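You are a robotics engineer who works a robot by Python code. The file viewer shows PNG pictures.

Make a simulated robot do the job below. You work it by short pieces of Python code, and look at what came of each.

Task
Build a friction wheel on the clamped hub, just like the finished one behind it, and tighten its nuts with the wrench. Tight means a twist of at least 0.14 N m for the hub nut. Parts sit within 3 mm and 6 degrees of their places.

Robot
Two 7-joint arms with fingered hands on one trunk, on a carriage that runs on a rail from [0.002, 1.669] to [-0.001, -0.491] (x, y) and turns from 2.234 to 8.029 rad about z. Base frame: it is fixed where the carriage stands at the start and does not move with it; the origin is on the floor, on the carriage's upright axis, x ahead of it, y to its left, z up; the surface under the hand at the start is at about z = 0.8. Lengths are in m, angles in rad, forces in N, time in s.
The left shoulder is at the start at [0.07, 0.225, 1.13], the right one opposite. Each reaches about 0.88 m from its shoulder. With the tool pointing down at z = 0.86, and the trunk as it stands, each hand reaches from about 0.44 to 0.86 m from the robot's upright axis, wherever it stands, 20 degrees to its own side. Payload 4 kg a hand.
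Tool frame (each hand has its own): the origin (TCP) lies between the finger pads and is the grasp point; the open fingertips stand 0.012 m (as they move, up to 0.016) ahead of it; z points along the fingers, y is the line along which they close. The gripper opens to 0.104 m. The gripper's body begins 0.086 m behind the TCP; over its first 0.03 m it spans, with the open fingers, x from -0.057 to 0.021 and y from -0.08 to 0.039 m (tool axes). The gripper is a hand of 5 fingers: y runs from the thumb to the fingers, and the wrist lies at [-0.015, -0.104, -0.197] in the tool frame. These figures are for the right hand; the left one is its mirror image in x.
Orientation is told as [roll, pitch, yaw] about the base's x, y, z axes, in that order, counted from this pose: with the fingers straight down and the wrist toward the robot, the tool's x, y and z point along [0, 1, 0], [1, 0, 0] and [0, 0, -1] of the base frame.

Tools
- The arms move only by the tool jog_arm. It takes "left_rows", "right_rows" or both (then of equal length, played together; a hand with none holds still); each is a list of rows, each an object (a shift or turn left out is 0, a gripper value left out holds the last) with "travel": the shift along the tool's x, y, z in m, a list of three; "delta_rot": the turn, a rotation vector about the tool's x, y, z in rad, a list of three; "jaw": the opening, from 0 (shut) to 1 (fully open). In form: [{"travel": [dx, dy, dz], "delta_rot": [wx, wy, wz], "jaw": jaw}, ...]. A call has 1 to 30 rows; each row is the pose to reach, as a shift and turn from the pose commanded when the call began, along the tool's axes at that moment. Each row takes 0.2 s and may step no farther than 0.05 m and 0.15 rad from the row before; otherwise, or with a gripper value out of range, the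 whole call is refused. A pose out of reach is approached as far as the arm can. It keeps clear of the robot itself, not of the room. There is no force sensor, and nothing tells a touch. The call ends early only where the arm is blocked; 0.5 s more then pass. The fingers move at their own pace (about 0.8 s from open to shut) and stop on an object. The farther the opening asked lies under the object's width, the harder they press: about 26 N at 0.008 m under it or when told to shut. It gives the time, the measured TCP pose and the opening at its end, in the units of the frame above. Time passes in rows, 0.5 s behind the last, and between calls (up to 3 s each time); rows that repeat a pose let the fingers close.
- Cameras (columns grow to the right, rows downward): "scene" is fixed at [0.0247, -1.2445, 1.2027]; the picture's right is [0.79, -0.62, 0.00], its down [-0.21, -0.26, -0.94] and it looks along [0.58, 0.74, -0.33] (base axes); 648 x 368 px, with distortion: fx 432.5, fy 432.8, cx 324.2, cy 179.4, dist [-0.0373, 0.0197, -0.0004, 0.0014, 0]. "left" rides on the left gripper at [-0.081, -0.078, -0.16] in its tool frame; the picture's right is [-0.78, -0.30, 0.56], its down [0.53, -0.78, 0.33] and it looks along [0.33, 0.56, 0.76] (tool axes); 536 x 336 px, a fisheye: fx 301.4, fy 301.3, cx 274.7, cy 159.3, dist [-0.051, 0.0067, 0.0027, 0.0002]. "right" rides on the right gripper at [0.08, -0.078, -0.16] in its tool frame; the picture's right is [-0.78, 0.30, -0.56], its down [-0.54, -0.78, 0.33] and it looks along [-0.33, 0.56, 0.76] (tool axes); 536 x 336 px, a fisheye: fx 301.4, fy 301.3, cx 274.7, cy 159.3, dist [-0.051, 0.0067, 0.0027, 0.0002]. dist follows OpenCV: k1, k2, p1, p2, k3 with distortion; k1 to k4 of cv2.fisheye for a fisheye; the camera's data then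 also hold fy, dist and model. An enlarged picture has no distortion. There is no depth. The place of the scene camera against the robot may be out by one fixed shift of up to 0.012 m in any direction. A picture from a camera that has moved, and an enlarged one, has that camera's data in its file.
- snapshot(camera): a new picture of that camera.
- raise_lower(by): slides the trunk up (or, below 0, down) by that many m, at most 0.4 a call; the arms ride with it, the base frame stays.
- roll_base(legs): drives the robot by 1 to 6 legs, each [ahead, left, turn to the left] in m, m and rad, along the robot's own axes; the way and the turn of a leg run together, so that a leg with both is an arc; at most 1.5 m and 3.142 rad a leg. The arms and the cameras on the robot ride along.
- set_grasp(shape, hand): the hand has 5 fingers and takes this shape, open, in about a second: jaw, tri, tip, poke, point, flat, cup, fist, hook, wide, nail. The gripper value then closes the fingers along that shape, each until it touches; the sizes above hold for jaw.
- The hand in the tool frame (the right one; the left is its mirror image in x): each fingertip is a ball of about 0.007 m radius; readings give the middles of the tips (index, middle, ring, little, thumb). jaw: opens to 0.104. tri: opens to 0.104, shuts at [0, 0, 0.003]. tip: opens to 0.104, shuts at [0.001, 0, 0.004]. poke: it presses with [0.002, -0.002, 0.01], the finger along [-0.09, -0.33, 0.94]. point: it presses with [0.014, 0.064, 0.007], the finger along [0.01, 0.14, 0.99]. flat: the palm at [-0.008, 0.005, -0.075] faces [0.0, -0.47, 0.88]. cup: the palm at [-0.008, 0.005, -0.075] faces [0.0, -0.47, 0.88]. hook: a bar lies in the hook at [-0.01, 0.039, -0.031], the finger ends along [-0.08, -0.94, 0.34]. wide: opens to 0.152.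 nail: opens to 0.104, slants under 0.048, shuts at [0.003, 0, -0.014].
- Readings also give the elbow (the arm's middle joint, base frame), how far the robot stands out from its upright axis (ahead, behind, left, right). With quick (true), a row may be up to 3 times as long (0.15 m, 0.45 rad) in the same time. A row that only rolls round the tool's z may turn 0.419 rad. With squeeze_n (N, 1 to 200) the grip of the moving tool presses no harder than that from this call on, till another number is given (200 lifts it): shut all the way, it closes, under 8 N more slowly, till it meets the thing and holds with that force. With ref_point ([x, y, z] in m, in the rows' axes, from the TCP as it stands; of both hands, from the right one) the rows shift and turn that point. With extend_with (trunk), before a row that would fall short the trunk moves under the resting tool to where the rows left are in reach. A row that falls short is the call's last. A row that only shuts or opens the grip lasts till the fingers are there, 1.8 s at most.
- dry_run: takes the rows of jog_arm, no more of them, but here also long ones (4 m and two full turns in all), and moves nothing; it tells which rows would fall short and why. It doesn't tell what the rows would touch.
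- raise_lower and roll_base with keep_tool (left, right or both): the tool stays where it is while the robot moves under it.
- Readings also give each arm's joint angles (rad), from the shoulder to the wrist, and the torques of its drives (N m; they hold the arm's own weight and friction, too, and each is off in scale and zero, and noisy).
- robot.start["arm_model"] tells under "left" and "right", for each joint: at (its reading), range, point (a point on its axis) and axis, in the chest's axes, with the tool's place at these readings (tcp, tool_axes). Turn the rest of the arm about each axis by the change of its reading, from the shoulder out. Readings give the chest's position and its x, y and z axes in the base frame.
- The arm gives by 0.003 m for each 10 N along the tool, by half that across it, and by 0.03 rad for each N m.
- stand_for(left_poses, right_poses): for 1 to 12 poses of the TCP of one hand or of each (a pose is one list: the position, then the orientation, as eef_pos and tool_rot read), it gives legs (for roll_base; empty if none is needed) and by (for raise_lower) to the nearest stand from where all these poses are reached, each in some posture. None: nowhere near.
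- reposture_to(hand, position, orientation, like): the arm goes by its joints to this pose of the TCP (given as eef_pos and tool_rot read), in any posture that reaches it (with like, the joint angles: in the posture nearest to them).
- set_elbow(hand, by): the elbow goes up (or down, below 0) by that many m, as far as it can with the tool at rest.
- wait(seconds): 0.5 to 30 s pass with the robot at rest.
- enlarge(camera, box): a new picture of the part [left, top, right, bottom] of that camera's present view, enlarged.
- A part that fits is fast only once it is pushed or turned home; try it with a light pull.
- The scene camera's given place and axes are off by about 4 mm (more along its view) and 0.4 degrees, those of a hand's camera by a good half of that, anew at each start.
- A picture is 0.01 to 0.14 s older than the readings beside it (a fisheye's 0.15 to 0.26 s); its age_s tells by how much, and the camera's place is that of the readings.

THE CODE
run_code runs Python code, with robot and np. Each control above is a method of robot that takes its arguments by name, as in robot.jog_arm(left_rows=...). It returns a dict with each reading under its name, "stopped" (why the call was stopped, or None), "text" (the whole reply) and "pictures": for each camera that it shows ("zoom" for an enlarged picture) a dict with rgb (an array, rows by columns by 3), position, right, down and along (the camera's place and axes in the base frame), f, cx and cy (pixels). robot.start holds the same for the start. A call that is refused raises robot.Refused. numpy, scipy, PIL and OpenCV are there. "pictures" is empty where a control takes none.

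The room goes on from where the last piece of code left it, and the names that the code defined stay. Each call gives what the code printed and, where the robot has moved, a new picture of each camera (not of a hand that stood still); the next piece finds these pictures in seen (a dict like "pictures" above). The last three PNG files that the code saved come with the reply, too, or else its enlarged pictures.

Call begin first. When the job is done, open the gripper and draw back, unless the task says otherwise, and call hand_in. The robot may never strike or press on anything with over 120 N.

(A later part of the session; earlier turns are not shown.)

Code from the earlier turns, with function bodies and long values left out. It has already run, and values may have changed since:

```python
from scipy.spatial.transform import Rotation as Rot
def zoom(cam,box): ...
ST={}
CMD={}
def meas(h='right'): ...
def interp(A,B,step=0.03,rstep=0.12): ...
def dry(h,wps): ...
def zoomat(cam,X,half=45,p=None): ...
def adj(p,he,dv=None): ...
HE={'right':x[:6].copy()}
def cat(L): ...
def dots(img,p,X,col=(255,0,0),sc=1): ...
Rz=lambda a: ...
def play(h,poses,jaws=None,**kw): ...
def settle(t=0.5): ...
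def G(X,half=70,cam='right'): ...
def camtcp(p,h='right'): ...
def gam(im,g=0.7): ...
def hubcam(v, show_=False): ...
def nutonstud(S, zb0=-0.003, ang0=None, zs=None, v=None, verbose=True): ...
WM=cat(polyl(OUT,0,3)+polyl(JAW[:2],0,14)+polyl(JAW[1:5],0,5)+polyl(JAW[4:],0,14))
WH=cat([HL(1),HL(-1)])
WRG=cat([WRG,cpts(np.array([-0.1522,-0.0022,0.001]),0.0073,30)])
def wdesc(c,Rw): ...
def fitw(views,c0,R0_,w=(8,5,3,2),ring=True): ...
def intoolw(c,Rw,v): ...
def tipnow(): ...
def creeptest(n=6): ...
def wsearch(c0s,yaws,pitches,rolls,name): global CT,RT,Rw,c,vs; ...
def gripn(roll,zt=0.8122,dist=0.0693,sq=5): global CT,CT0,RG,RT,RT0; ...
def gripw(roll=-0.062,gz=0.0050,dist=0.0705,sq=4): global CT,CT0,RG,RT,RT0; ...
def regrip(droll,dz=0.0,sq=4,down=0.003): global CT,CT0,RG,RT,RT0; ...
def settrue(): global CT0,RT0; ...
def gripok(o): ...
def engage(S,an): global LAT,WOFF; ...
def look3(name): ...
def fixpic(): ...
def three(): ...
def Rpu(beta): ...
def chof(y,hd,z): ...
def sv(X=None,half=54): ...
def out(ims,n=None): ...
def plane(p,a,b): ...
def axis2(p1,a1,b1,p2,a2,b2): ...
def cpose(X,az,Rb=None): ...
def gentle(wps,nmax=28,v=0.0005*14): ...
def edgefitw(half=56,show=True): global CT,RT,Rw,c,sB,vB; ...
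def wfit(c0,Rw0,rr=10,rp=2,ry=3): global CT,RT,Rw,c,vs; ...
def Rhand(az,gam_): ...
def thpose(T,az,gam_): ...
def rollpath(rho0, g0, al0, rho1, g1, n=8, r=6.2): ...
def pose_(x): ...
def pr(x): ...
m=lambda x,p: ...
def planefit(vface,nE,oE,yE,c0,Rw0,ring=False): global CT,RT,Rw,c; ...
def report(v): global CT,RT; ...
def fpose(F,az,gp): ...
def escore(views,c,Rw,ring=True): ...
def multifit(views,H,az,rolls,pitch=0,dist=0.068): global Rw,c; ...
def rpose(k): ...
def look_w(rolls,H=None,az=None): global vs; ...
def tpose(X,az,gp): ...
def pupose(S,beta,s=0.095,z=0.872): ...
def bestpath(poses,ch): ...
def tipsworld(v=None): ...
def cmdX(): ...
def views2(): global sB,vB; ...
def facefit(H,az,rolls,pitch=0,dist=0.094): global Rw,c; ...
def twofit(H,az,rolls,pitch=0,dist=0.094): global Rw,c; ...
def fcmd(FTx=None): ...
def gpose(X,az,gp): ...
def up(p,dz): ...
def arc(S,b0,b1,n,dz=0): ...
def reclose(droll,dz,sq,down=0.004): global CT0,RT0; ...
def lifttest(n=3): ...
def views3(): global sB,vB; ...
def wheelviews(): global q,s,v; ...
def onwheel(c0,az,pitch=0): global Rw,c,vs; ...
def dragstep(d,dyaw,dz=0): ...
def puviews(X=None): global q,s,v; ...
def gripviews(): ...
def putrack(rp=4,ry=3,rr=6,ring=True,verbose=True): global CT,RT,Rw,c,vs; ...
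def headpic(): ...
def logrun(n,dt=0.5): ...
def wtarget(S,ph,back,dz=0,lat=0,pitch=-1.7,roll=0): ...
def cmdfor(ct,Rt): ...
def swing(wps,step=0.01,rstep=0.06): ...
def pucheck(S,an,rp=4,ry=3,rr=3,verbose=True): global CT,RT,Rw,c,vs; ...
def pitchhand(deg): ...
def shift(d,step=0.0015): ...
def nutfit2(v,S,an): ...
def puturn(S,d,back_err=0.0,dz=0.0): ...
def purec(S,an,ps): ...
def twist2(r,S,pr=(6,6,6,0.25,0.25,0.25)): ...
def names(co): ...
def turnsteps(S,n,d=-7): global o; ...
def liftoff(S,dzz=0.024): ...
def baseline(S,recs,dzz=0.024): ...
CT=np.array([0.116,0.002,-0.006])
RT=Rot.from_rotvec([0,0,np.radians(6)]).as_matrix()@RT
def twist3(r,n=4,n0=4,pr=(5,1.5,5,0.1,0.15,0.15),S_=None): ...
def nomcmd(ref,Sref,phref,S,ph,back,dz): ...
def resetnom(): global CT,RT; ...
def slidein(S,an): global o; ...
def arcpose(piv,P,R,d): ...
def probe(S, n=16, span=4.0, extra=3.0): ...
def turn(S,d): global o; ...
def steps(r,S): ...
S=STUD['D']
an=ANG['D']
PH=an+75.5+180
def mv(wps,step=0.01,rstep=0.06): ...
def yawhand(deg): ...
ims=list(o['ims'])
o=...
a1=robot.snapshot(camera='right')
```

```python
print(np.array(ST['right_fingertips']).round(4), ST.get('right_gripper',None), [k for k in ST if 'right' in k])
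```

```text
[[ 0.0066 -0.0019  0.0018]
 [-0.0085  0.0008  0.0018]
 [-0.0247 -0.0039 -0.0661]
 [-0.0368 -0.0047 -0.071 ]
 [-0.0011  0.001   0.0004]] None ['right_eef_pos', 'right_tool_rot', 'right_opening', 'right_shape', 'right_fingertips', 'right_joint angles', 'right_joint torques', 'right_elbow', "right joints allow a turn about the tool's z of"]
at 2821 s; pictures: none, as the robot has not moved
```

```python
print(WM[0].min(0),WM[0].max(0),WH[0].min(0),WH[0].max(0),WRG[0].min(0),WRG[0].max(0))
v1=G(S+np.array([-0.02,0.04,0]),110); v1=hubcam(v1); print(v1['shift'])
Pc,Rc_=camtcp(v1); print(Pc,meas()[0])
v2=adj(zoomat('scene',S+np.array([-0.025,0.04,0]),50),HE['scene'])
v3=G(Pc+Rc_@np.array([0,0,0.012]),80); v3=dict(v3); v3['position']=v3['position']-v1['shift']
def wm_all(c_,R_,p,ring):
    X,Xn=cat([WM,WH]+([WRG] if ring else [])); return c_+X@R_.T,c_+Xn@R_.T
res=[]
for ph_ in (292,296,300):
  for pit in (-2,2):
    ct,Rt=wtarget(S,ph_,0.008,0.0,0,pit,0)
    c1,R1,ims,d=fitw([v1,v2],ct,Rt,w=(12,8,5,3,2),ring=False); res.append((sum(escore([v1,v2],c1,R1,False)),c1,R1,ims)); print(res[-1][0].round(2),wdesc(c1,R1))
_,c,Rw,ims=max(res,key=lambda t:t[0])
out(ims+[dots(gam(v3['rgb']),v3,wm_all(c,Rw,v3,True)[0])],3)
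```

```text
[-0.0165 -0.0151  0.    ] [0.0112 0.0141 0.    ] [-0.0705 -0.0094 -0.002 ] [-0.0495  0.0042 -0.002 ] [-0.1623 -0.0123  0.001 ] [-0.1421  0.0079  0.001 ]
[0.0005 0.0013 0.0009]
[ 0.3831 -0.5952  0.8745] [ 0.3844 -0.5932  0.877 ]
9.38 c [ 0.4512 -0.6845  0.8754] yaw -67.1 pitch(head up) 0.3 roll(+Y up) 0.3
9.45 c [ 0.4512 -0.6845  0.8754] yaw -67.1 pitch(head up) 0.4 roll(+Y up) 0.3
9.36 c [ 0.4512 -0.6845  0.8754] yaw -67.1 pitch(head up) 0.4 roll(+Y up) 0.3
9.39 c [ 0.4512 -0.6845  0.8754] yaw -67.1 pitch(head up) 0.3 roll(+Y up) 0.3
9.44 c [ 0.4512 -0.6845  0.8754] yaw -67.1 pitch(head up) 0.3 roll(+Y up) 0.3
8.96 c [ 0.4516 -0.684   0.875 ] yaw -55.0 pitch(head up) 0.1 roll(+Y up) -0.0
at 2821 s; pictures: p111.png
```

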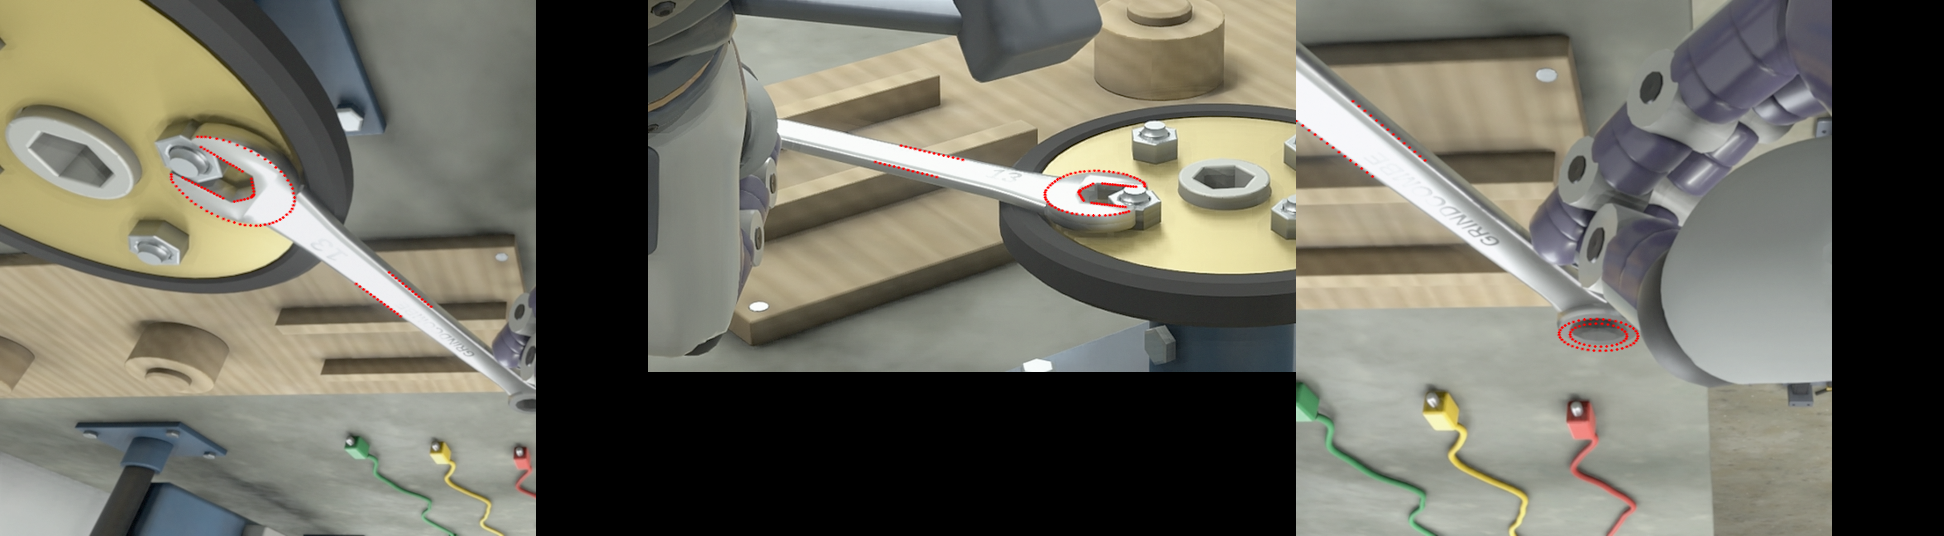

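```python
resetnom(); RTn=RT.copy(); yaw_=np.arctan2(RTn[2,0],RTn[0,0]); print(np.degrees(yaw_))
RT_t=Rot.from_rotvec([0,yaw_-np.radians(1.0),0]).as_matrix()@RTn; print(RT_t.round(3))
SG=0.098
Hh=c+Rw@np.array([-SG,-0.0026,-0.003]); print('handle in tool now',(Rc_.T@(c+Rw@np.array([-0.116,-0.0026,-0.003])-Pc)).round(4))
Rw_t=wtarget(S,292.9,0,0,0,-2.0,0)[1]; R_t=Rw_t@RT_t.T; Qh=R_t@Rc_.T; P,R=CMD['right']
def regrip_pose(gz,gy=0.002): return P+(Hh-R_t@np.array([0.001,gy,gz])-Pc),Qh@R
w1=regrip_pose(0.025); w2=regrip_pose(0.0045)
p1=interp((P,R),w1,0.012,0.13); p2=interp(w1,w2,0.008,0.1); print(len(p1),len(p2))
# clearance of finger tips from the handle line along the first leg
for p_,R_ in p1+p2:
    Pt=Pc+(p_-P); Rt_=R_@R.T@Rc_
    print([((Rw.T@(Pt+Rt_@np.array([x_,0,0.004])-c))[[0,1]]*1000).round(0).tolist() for x_ in (0.008,-0.009)],round(Pt[2],4))
print(dry('right',[w1,w2]))
```

```text
-9.685873797806735
[[ 1.    -0.015  0.018]
 [ 0.015 -0.166 -0.986]
 [ 0.017  0.986 -0.166]]
handle in tool now [ 0.0044 -0.0035  0.026 ]
4 3
[[-100.0, -22.0], [-116.0, -27.0]] 0.8754
[[-97.0, -22.0], [-114.0, -25.0]] 0.8762
[[-94.0, -23.0], [-111.0, -24.0]] 0.8771
[[-91.0, -23.0], [-108.0, -23.0]] 0.8779
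[[-91.0, -16.0], [-108.0, -16.0]] 0.8768
[[-91.0, -10.0], [-108.0, -9.0]] 0.8756
[[-91.0, -3.0], [-108.0, -3.0]] 0.8745
every row is in reach
right fingertips at the last pose, as now bent (base frame): [[0.412, -0.601, 0.877], [0.406, -0.587, 0.874], [0.339, -0.597, 0.891], [0.33, -0.588, 0.893], [0.407, -0.595, 0.875]]
at 2821 s; pictures: scene
```

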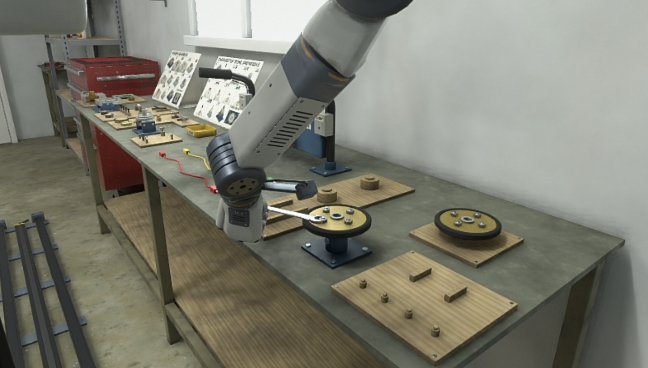

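```python
pp=p1+p2
play('right',pp,jaws=[0.26]*len(pp))
print(np.array(ST['right_fingertips'])[[0,1,4]].round(4))
v1=hubcam(G(S+np.array([-0.02,0.04,0]),110)); Pc,Rc_=camtcp(v1)
v2=adj(zoomat('scene',S+np.array([-0.025,0.04,0]),50),HE['scene'])
c1,R1,ims,d=fitw([v1,v2],c,Rw,w=(12,8,5,3,2),ring=False); print(wdesc(c1,R1),sum(escore([v1,v2],c1,R1,False)))
print('handle in tool',(Rc_.T@(c1+R1@np.array([-SG,-0.0026,-0.003])-Pc)).round(4))
out(ims+gripviews(),2)
```

```text
[[ 0.009   0.0211  0.004 ]
 [-0.0096  0.0208  0.0045]
 [ 0.0004 -0.0225  0.0024]]
c [ 0.4505 -0.6847  0.876 ] yaw -67.5 pitch(head up) 0.6 roll(+Y up) 0.3 8.88190078184451
handle in tool [0.0019 0.0005 0.008 ]
at 2823 s; pictures: scene, right, p112.png
```

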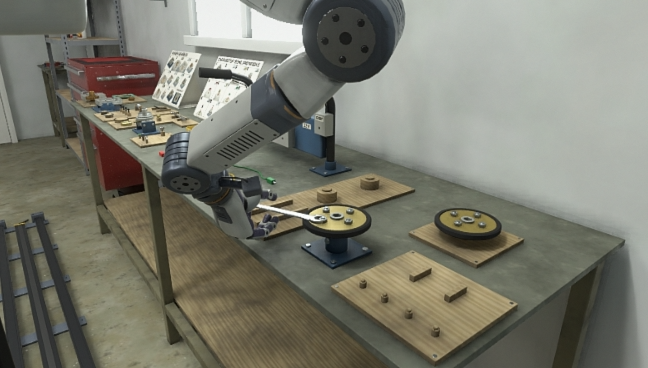

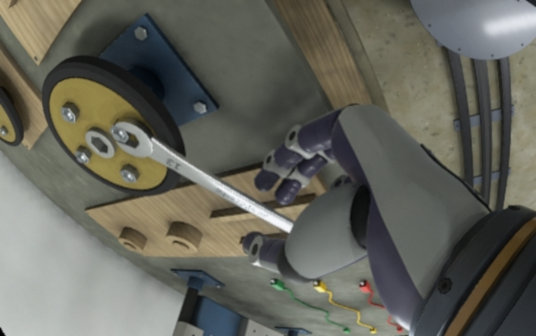

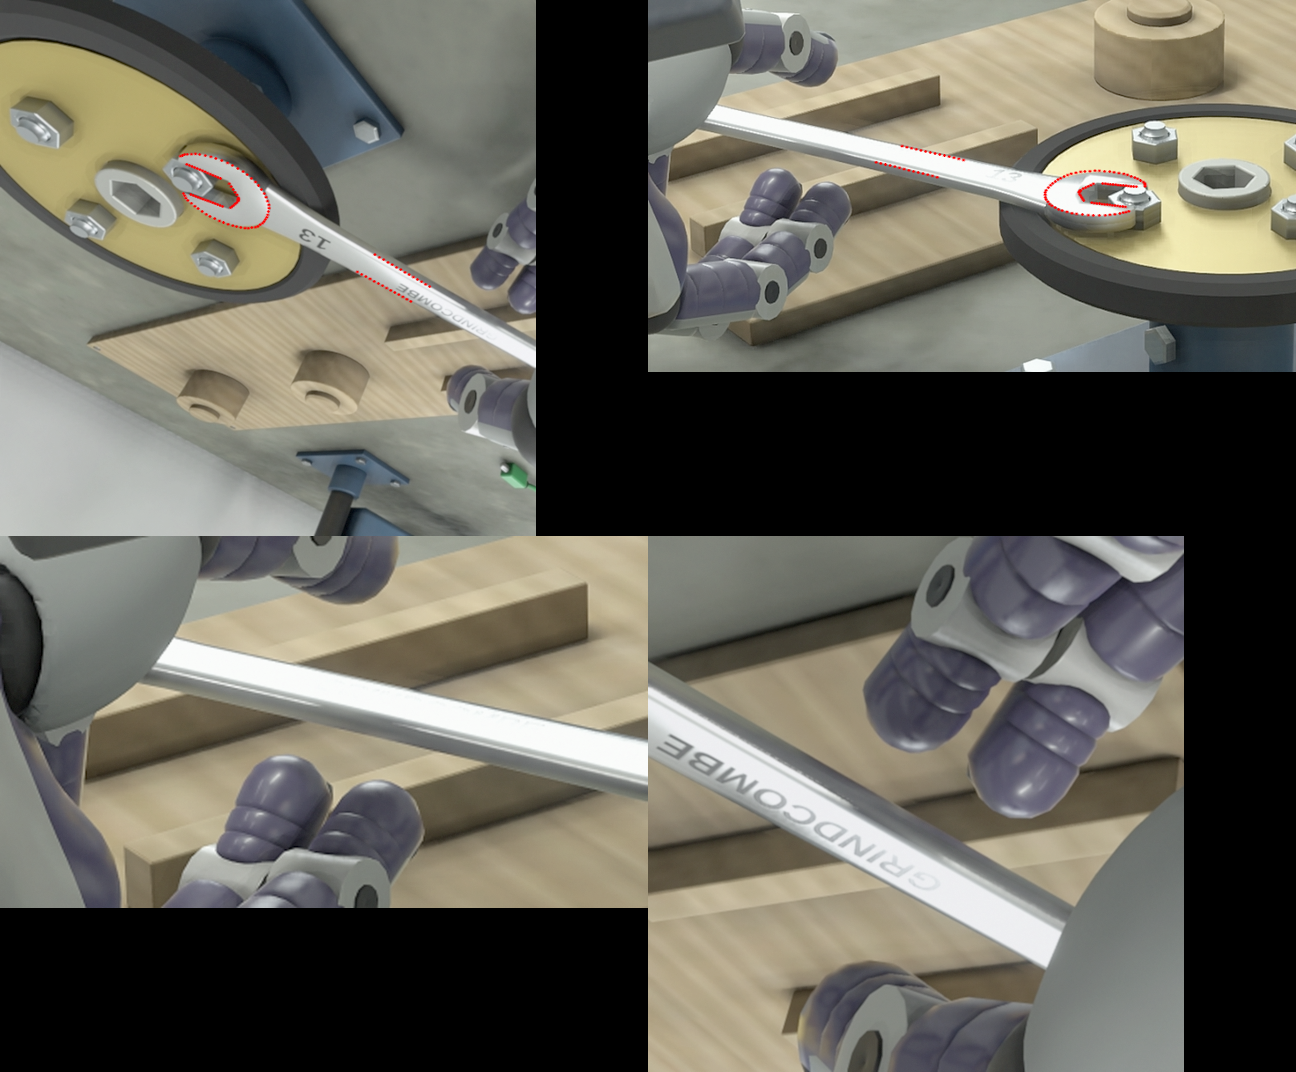

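```python
Pm,Rm=meas(); z2=adj(zoomat('scene',Pm,27),HE['scene']); z3=dict(zoom('right',[215,150,315,250])); 
z3=G(Pc+Rc_@np.array([0,0,0.004]),50); z3=dict(z3); z3['position']=z3['position']-v1['shift']
tp=np.array(ST['right_fingertips'])[[0,1,4]]; TWd=Pc+tp@Rc_.T
def circ(X,p,r=0.007):
    d=X-p['position']; d/=np.linalg.norm(d); u=np.cross(d,[0,0,1]); u/=np.linalg.norm(u); w=np.cross(d,u); t=np.linspace(0,6.28,24)[:,None]
    return X+r*(np.cos(t)*u+np.sin(t)*w)
ss=np.linspace(-0.135,-0.06,26)
line=c1+np.c_[ss,np.full(26,-0.0026),np.full(26,-0.001)]@R1.T
out([dots(gam(p['rgb']),p,np.vstack([circ(X,p) for X in TWd]+[line])) for p in (z2,z3)],2)
print(((TWd-c1)@R1*1000).round(1))
```

```text
[[ -91.5  -10.   -22.8]
 [-110.    -9.3  -22.1]
 [ -99.    -4.3   20.6]]
at 2823 s; pictures: p113.png
```

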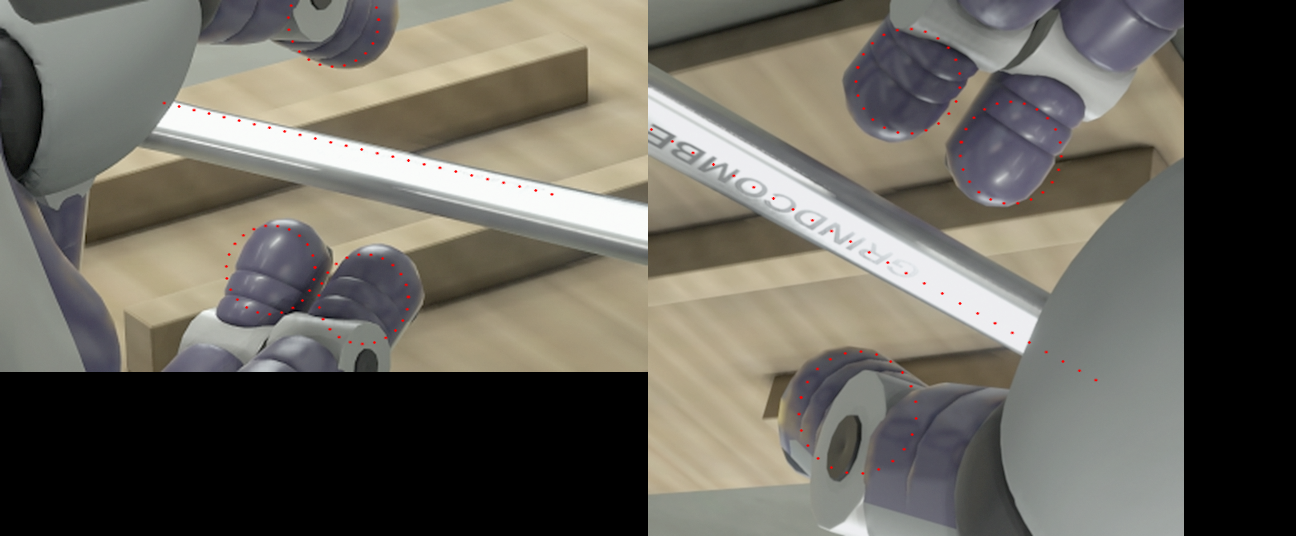

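```python
P,R=CMD['right']; zf=R[:,2].copy(); zf[2]=0; zf/=np.linalg.norm(zf)
Pn=P+zf*0.0045
play('right',[(Pn,R)]*2,jaws=[0.26,0.1])
play('right',[(Pn,R)]*3,jaws=[0.008]*3)
def tipsmm(): return (np.array(ST['right_fingertips'])[[0,1,4]]*1000).round(1).tolist()
print(tipsmm(),ST['right_opening'])
for k in range(10): settle(1.0); print(tipsmm(),ST['right_opening'])
v1=hubcam(G(S+np.array([-0.02,0.04,0]),110)); Pc,Rc_=camtcp(v1)
v2=adj(zoomat('scene',S+np.array([-0.025,0.04,0]),50),HE['scene'])
c,Rw,ims,d=fitw([v1,v2],c1,R1,w=(12,8,5,3,2),ring=False); print(wdesc(c,Rw),sum(escore([v1,v2],c,Rw,False)))
CT,RT=intoolw(c,Rw,v1); print('handle in tool',(CT+RT@np.array([-SG,-0.0026,-0.003])).round(4),CT,np.degrees(np.arctan2(RT[2,0],RT[0,0])))
out(ims+gripviews(),2)
```

```text
[[8.6, 6.9, 3.0], [-7.7, 8.0, 2.0], [1.3, -4.6, 1.0]] 0.0049
[[8.6, 6.9, 3.0], [-6.1, 7.3, 2.2], [1.8, -5.9, 1.1]] 0.0042
[[8.6, 6.9, 3.0], [-8.2, 7.4, 2.0], [1.8, -5.9, 1.1]] 0.0047
[[8.6, 6.9, 3.0], [-8.2, 7.4, 2.0], [1.8, -5.9, 1.1]] 0.0047
[[8.6, 6.9, 3.0], [-8.2, 7.4, 2.0], [1.8, -5.9, 1.1]] 0.0047
[[8.6, 6.9, 3.0], [-8.2, 7.4, 2.0], [1.8, -5.9, 1.1]] 0.0046
[[9.8, 6.8, 2.7], [-8.2, 7.4, 2.0], [1.8, -5.9, 1.1]] 0.0049
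[[7.4, 7.0, 3.3], [-10.4, 6.7, 1.9], [-0.8, -5.9, 1.8]] 0.0056
[[10.2, 5.1, 3.1], [-8.0, 7.2, 2.6], [1.7, -5.6, 1.5]] 0.0042
[[10.2, 5.1, 3.1], [-8.0, 7.2, 2.6], [1.7, -5.6, 1.5]] 0.0042
[[10.2, 5.1, 3.1], [-8.0, 7.2, 2.6], [1.7, -5.6, 1.5]] 0.0042
c [ 0.4512 -0.6858  0.8752] yaw -66.8 pitch(head up) -1.0 roll(+Y up) -0.6 8.996282390028702
handle in tool [ 0.002  -0.0007 -0.0003] [ 0.0999 -0.004   0.0034] 0.963491520683014
at 2836 s; pictures: scene, right, p114.png
```

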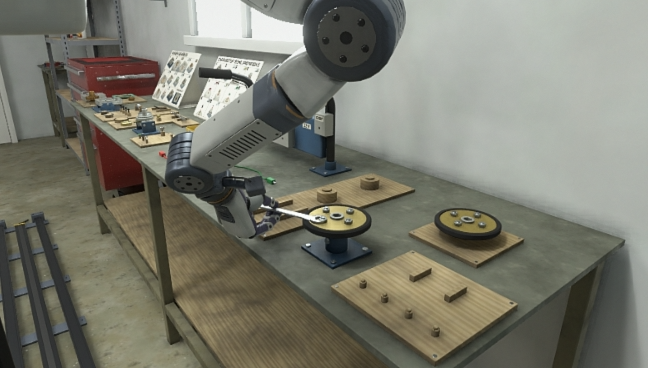

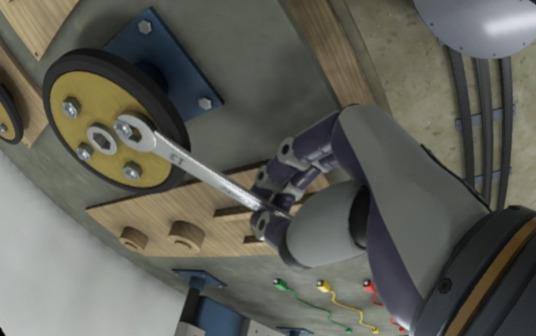

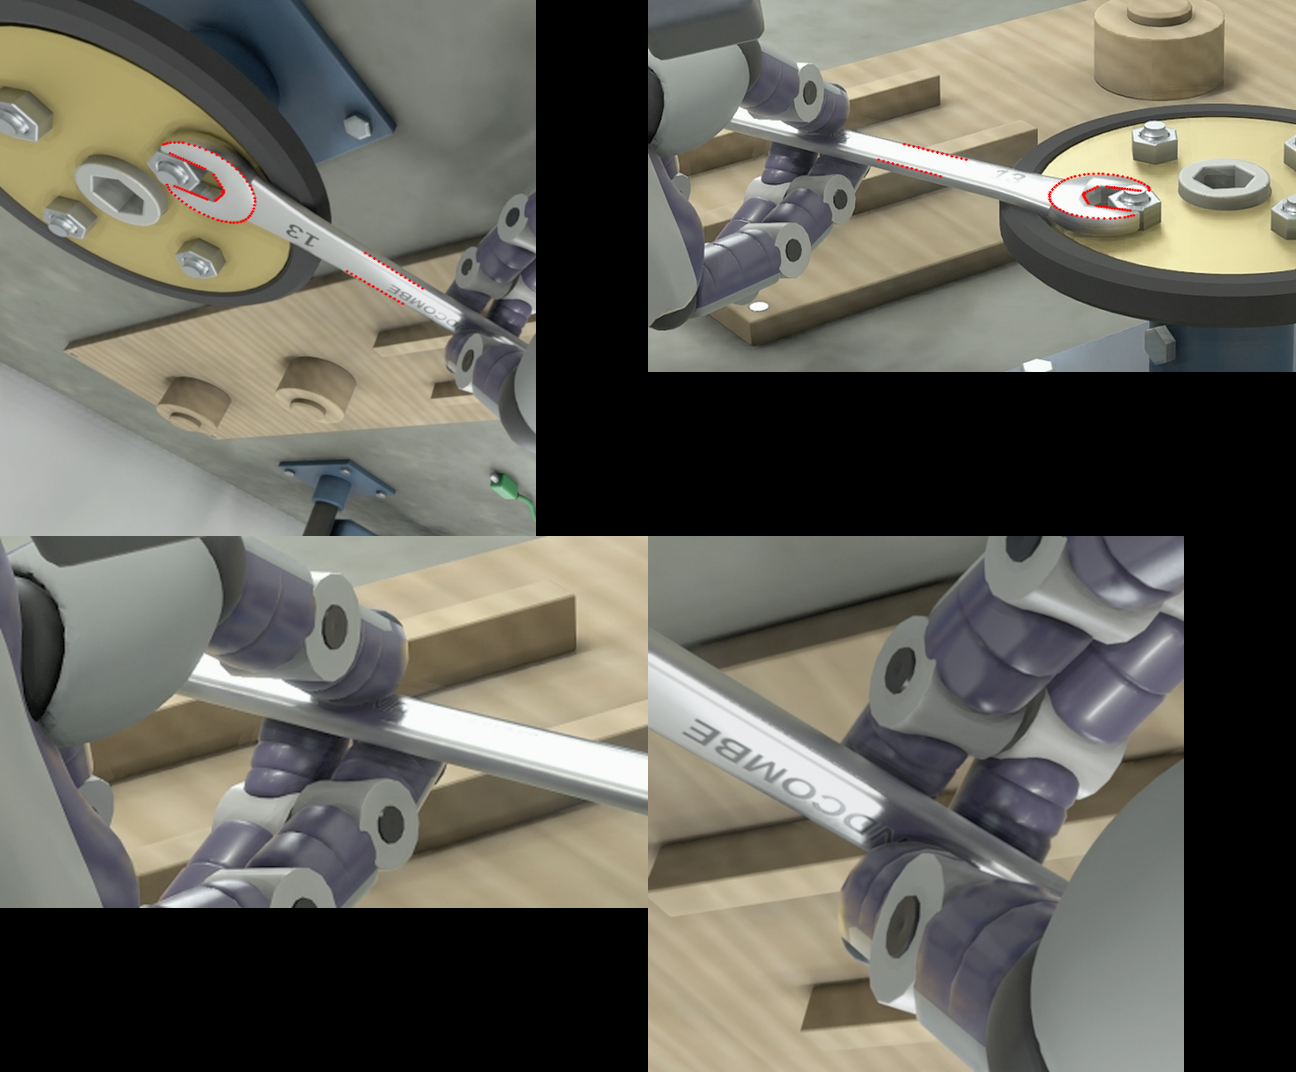

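```python
vs=[v1,v2]
puturn(S,+7)
o=pucheck(S,48,rp=2,ry=3); ims=list(o['ims'])
if abs(o['lat'])<0.002 and o['z']<0.002:
    shift(o['ja']*(o['back']-0.001)+np.array([0,0,0.0015])); o=pucheck(S,48,rp=2,ry=2)
print(CT,tipsmm())
out(ims+list(o['ims']),2)
```

```text
back 7.07 lat -0.91 z -0.57 | phi 299.1 nut 48.0 pitch -1.2 roll -0.7 | sc 10.1 skew -0.0 sh [1.  0.2 1.6] grip [ 2.3 -0.8  0.2] yaw-in-hand 0.3
back 0.68 lat 0.08 z -1.57 | phi 298.3 nut 48.0 pitch -1.9 roll -1.0 | sc 10.1 skew 0.3 sh [ 1.7 -1.1  1.7] grip [2.4 0.3 2.6] yaw-in-hand -0.3
[ 0.1004 -0.0009  0.0042] [[10.4, 6.4, 3.7], [-6.8, 7.0, 2.1], [1.8, -7.2, 0.7]]
at 2840 s; pictures: scene, right, p115.png
```

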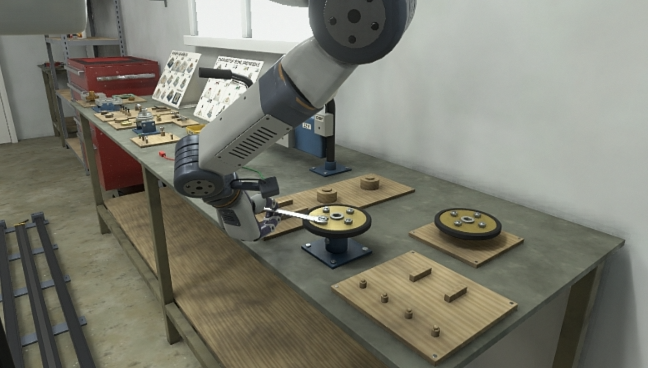

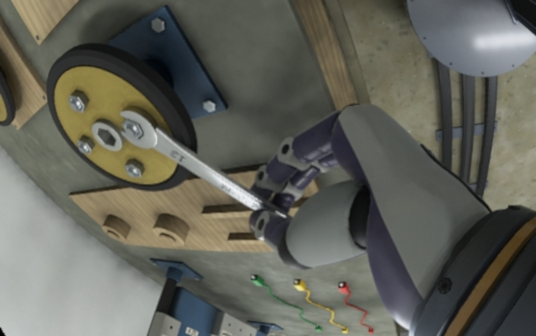

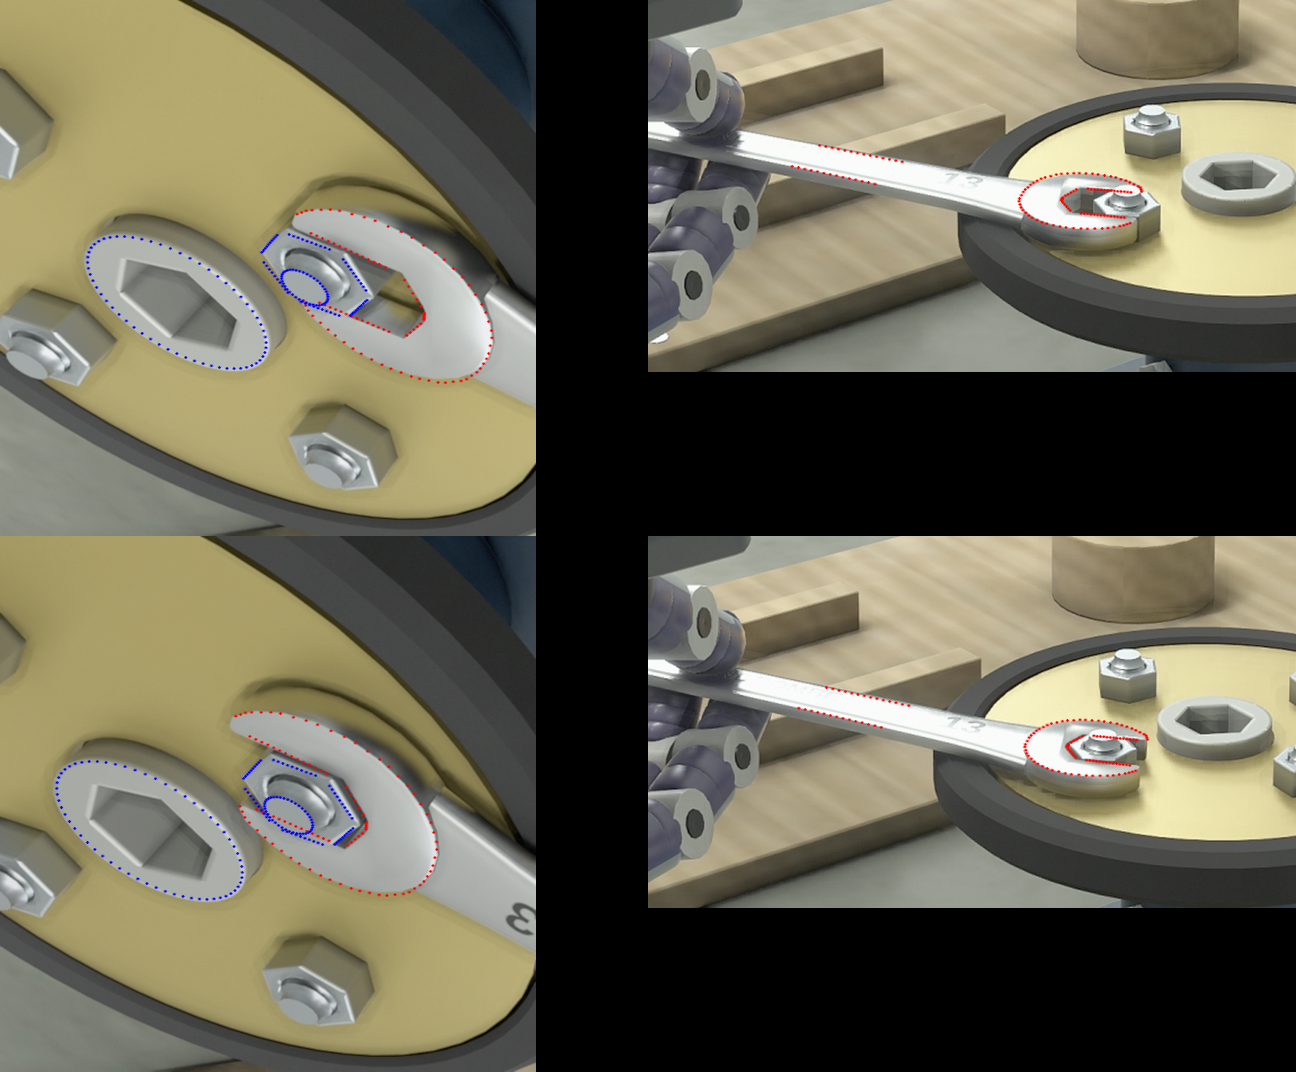

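```python
def turn(S,d):
    global o
    P,R=CMD['right']; Pc,_=camtcp(vs[0]); piv=P+(S-Pc); n=max(1,int(np.ceil(abs(d)/2.0))); be=float(np.clip(o['back']-0.0008,-0.001,0.001))
    play('right',[(lambda a:(a[0]+o['ja']*be*k/n,a[1]))(arcpose(piv,P,R,d*k/n)) for k in range(1,n+1)])
    o=pucheck(S,(o['ph']+d+14.5-90+7)%60,rp=1.5,ry=2)
    return okay()
def okay(): return not(o['back']>0.003 or o['z']>0.001 or abs(o['lat'])>0.002 or not -0.004<o['grip'][2]<0.006 or abs(o['yaw'])>6)
print(o['yaw'])
REF=(CMD['right'],S.copy(),298.3); CTN=np.array([0.1004,-0.002,0.004])
for k in range(5):
    if not turn(S,-7): print('CHECK'); break
out(o['ims']+gripviews(),2)
```

```text
-0.308636352156386
back 0.33 lat 0.03 z -1.42 | phi 291.4 nut 42.8 pitch -1.6 roll -1.2 | sc 10.1 skew 0.2 sh [ 1.2 -1.2  1.2] grip [2.6 0.9 3.1] yaw-in-hand -0.6
back 0.35 lat -0.09 z -1.47 | phi 283.9 nut 35.9 pitch -1.4 roll -0.8 | sc 10.1 skew 0.3 sh [0.7 0.6 1.1] grip [2.8 1.  3.4] yaw-in-hand -1.2
back 0.35 lat -0.11 z -1.31 | phi 277.5 nut 28.4 pitch -1.6 roll -0.9 | sc 10.0 skew 0.0 sh [ 1.4 -1.1  2. ] grip [3.6 0.7 3. ] yaw-in-hand -0.3
back 0.38 lat -0.11 z -1.30 | phi 271.4 nut 22.0 pitch -1.8 roll -0.7 | sc 9.9 skew 0.0 sh [ 1.3 -0.7  2. ] grip [3.4 0.8 2.4] yaw-in-hand 0.4
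back 0.56 lat -0.06 z -1.41 | phi 264.8 nut 15.9 pitch -1.9 roll -0.4 | sc 9.9 skew 0.1 sh [ 1.4 -1.   2.3] grip [3.7 0.9 3.2] yaw-in-hand 1.0
at 2846 s; pictures: scene, right, p116.png
```

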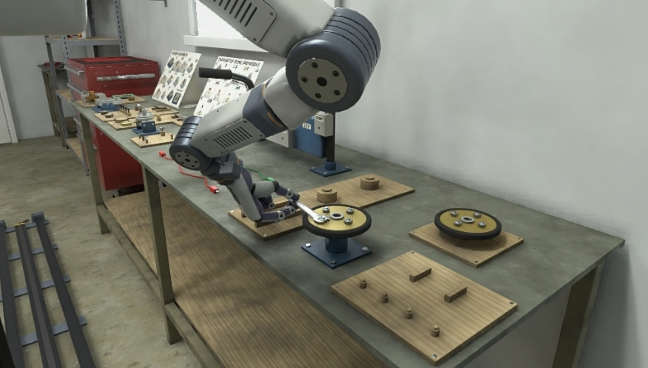

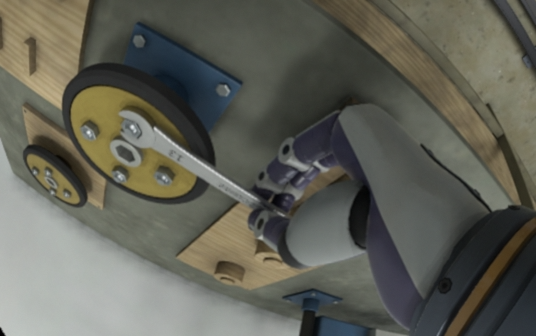

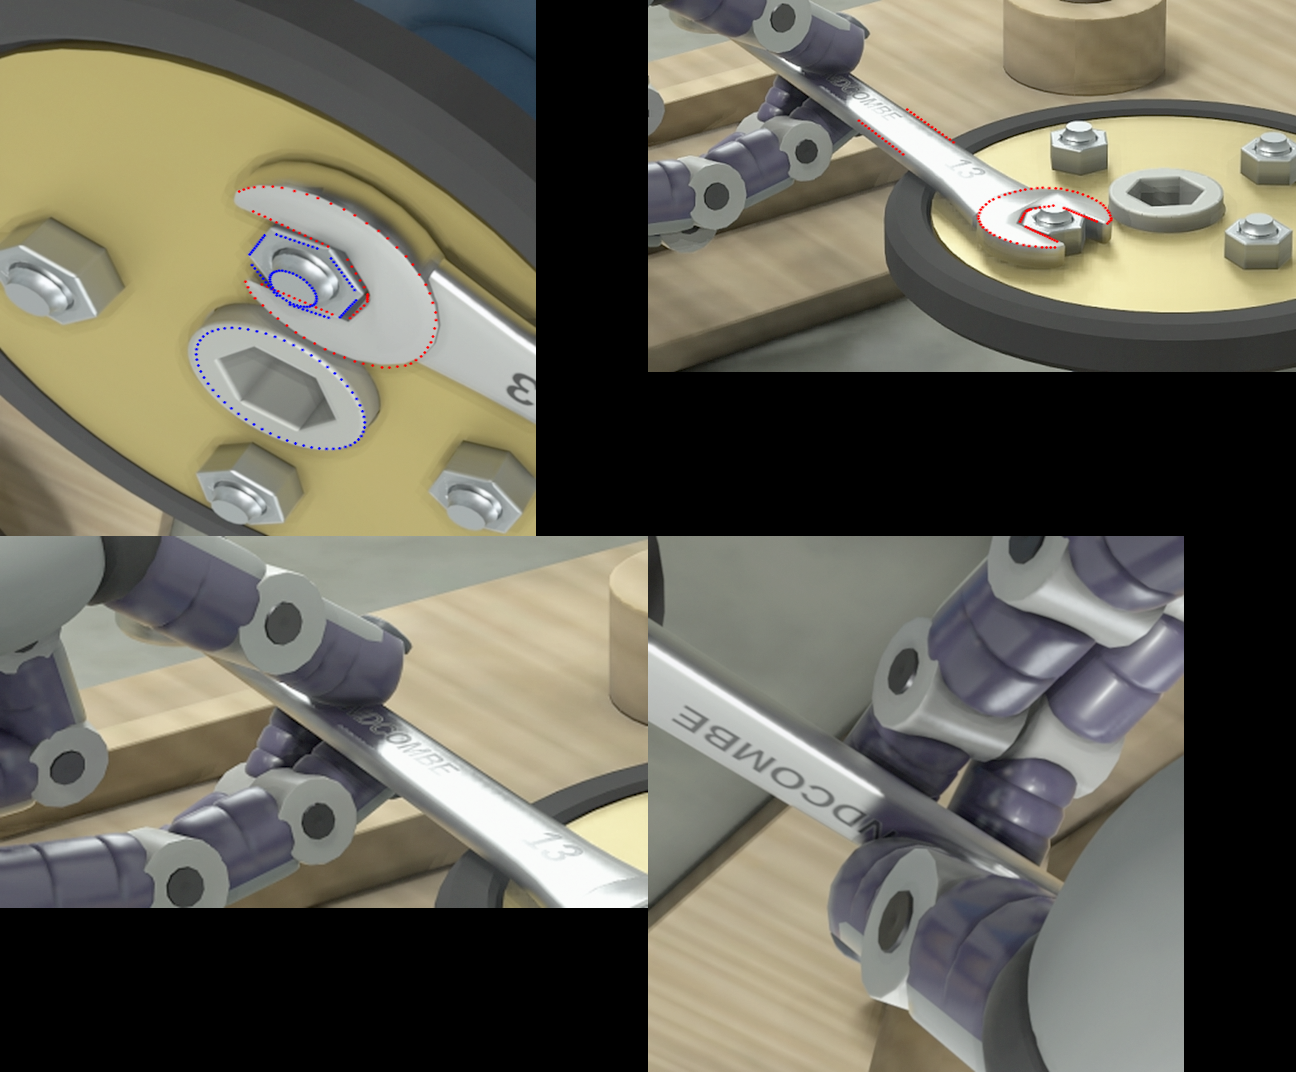

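```python
ok=turn(S,-6) and turn(S,-6)
ims=list(o['ims']); print(ok)
if ok:
    puturn(S,+5); o=pucheck(S,(o['ph']+14.5-90+7)%60,rp=1.5,ry=2)
out(ims+list(o['ims']),2)
```

```text
back 0.69 lat -0.01 z -1.39 | phi 259.6 nut 10.3 pitch -1.8 roll -0.3 | sc 9.9 skew 0.1 sh [ 1.2 -1.2  2.2] grip [3.7 0.1 1.9] yaw-in-hand 1.7
back 0.75 lat -0.08 z -1.49 | phi 253.9 nut 5.1 pitch -1.9 roll -0.6 | sc 9.7 skew 0.1 sh [ 1.2 -1.3  2.3] grip [ 3.8 -0.6  0.5] yaw-in-hand 2.1
True
back 3.78 lat -0.55 z -0.96 | phi 257.2 nut 5.4 pitch -1.5 roll -1.0 | sc 9.9 skew -0.0 sh [1.2 0.1 1.6] grip [ 2.  -0.4  0.7] yaw-in-hand 0.5
at 2850 s; pictures: scene, right, p117.png
```

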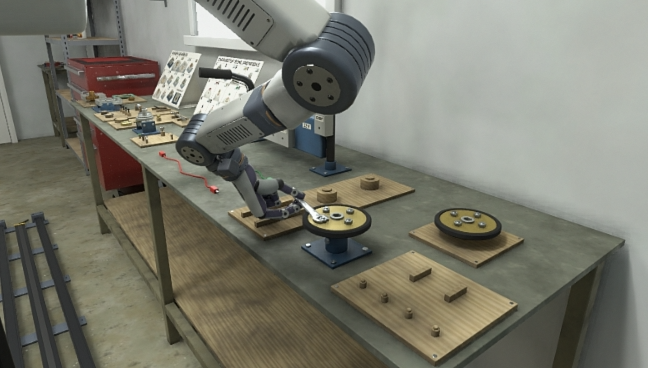

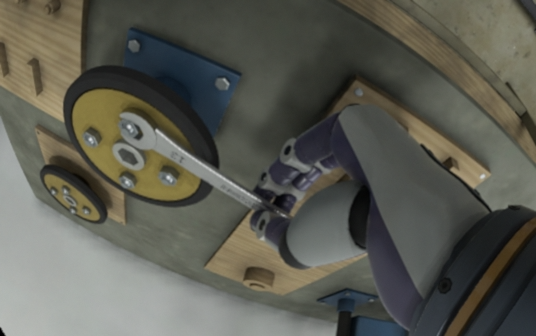

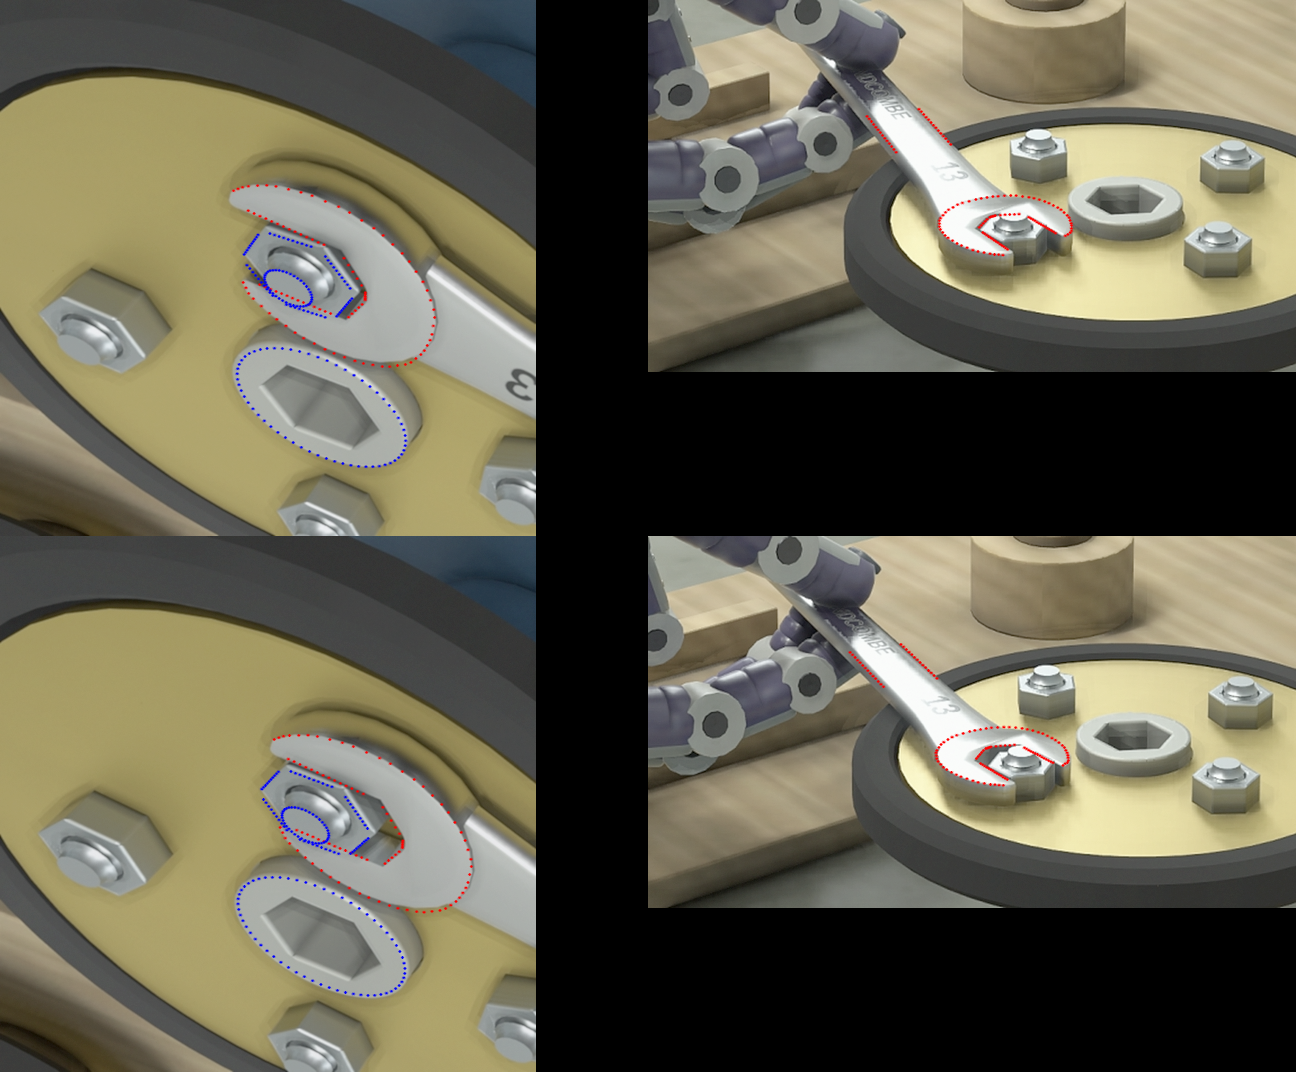

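```python
def lift(dzz=0.018,back=0.003):
    P,R=CMD['right']; mv([(P-o['ja']*back+np.array([0,0,0.003]),R),(P-o['ja']*back+np.array([0,0,dzz]),R)],step=0.005)
def resetnom():
    global CT,RT
    c_t,R_t=wtarget(REF[1],REF[2],0.0006,-0.0014,0,-1.9,-0.5); RT=REF[0][1].T@R_t; CT=CTN.copy()
lift()
an=5.0; PH=an+75.5+240
mv([nomcmd(*REF,S,290,0.012,0.018),nomcmd(*REF,S,PH,0.0165,0.018)],step=0.015,rstep=0.1)
z_,a_,im=nutonstud(S)
resetnom(); o=pucheck(S,an); print(CT)
out(o['ims']+[im],3)
```

```text
nut bottom -8.98 mm, angle 3.0, lateral 0.07, score 2.27
back 18.99 lat -4.37 z 12.86 | phi 320.1 nut 5.0 pitch -5.4 roll -5.7 | sc 8.7 skew 0.6 sh [0.9 1.4 2. ] grip [ 1.5 -1.3 -0.7] yaw-in-hand -0.4
[0.0995 0.0032 0.001 ]
at 2854 s; pictures: scene, right, p118.png
```

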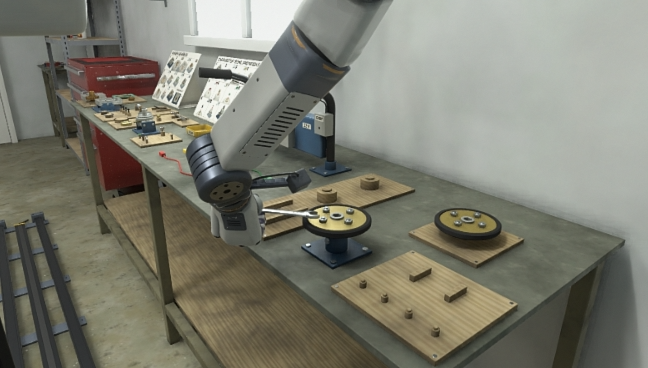

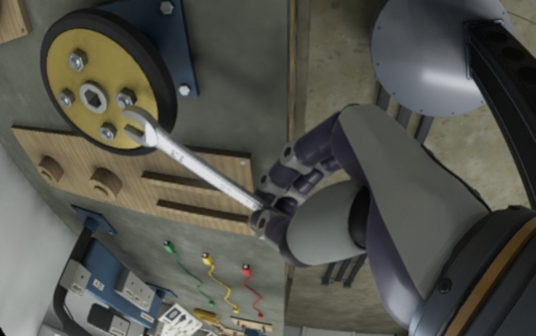

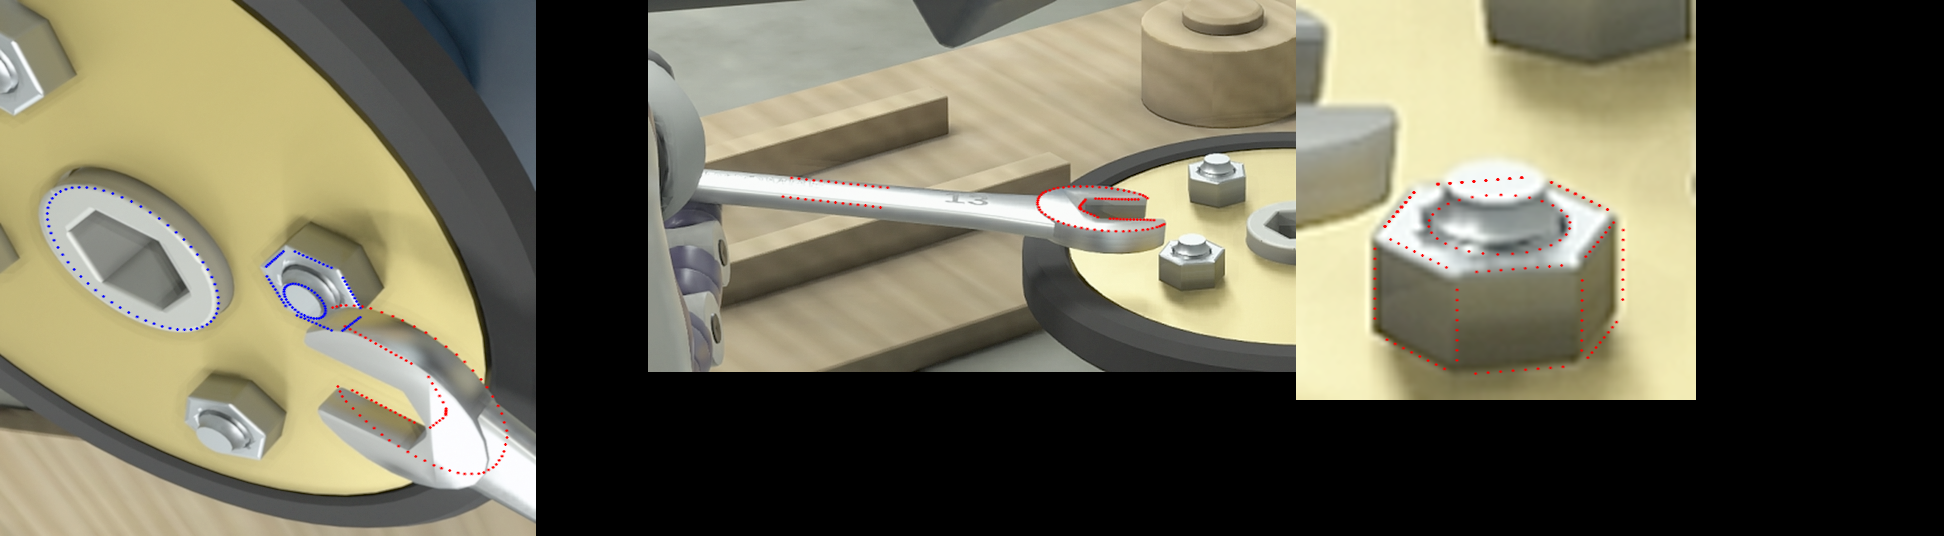

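```python
an=3.5; PH=an+75.5+240
mv([nomcmd(*REF,S,PH,0.017,0.002)],step=0.006)
resetnom(); o=pucheck(S,an); print(CT)
out(o['ims'],3)
```

```text
back 19.31 lat -2.54 z 6.23 | phi 319.7 nut 3.5 pitch -0.6 roll 0.3 | sc 10.3 skew -0.1 sh [ 1.5 -0.5  1.4] grip [ 2.2 -2.2 -1.2] yaw-in-hand 0.1
[ 0.1002 -0.0063  0.001 ]
at 2856 s; pictures: scene, right, p119.png
```

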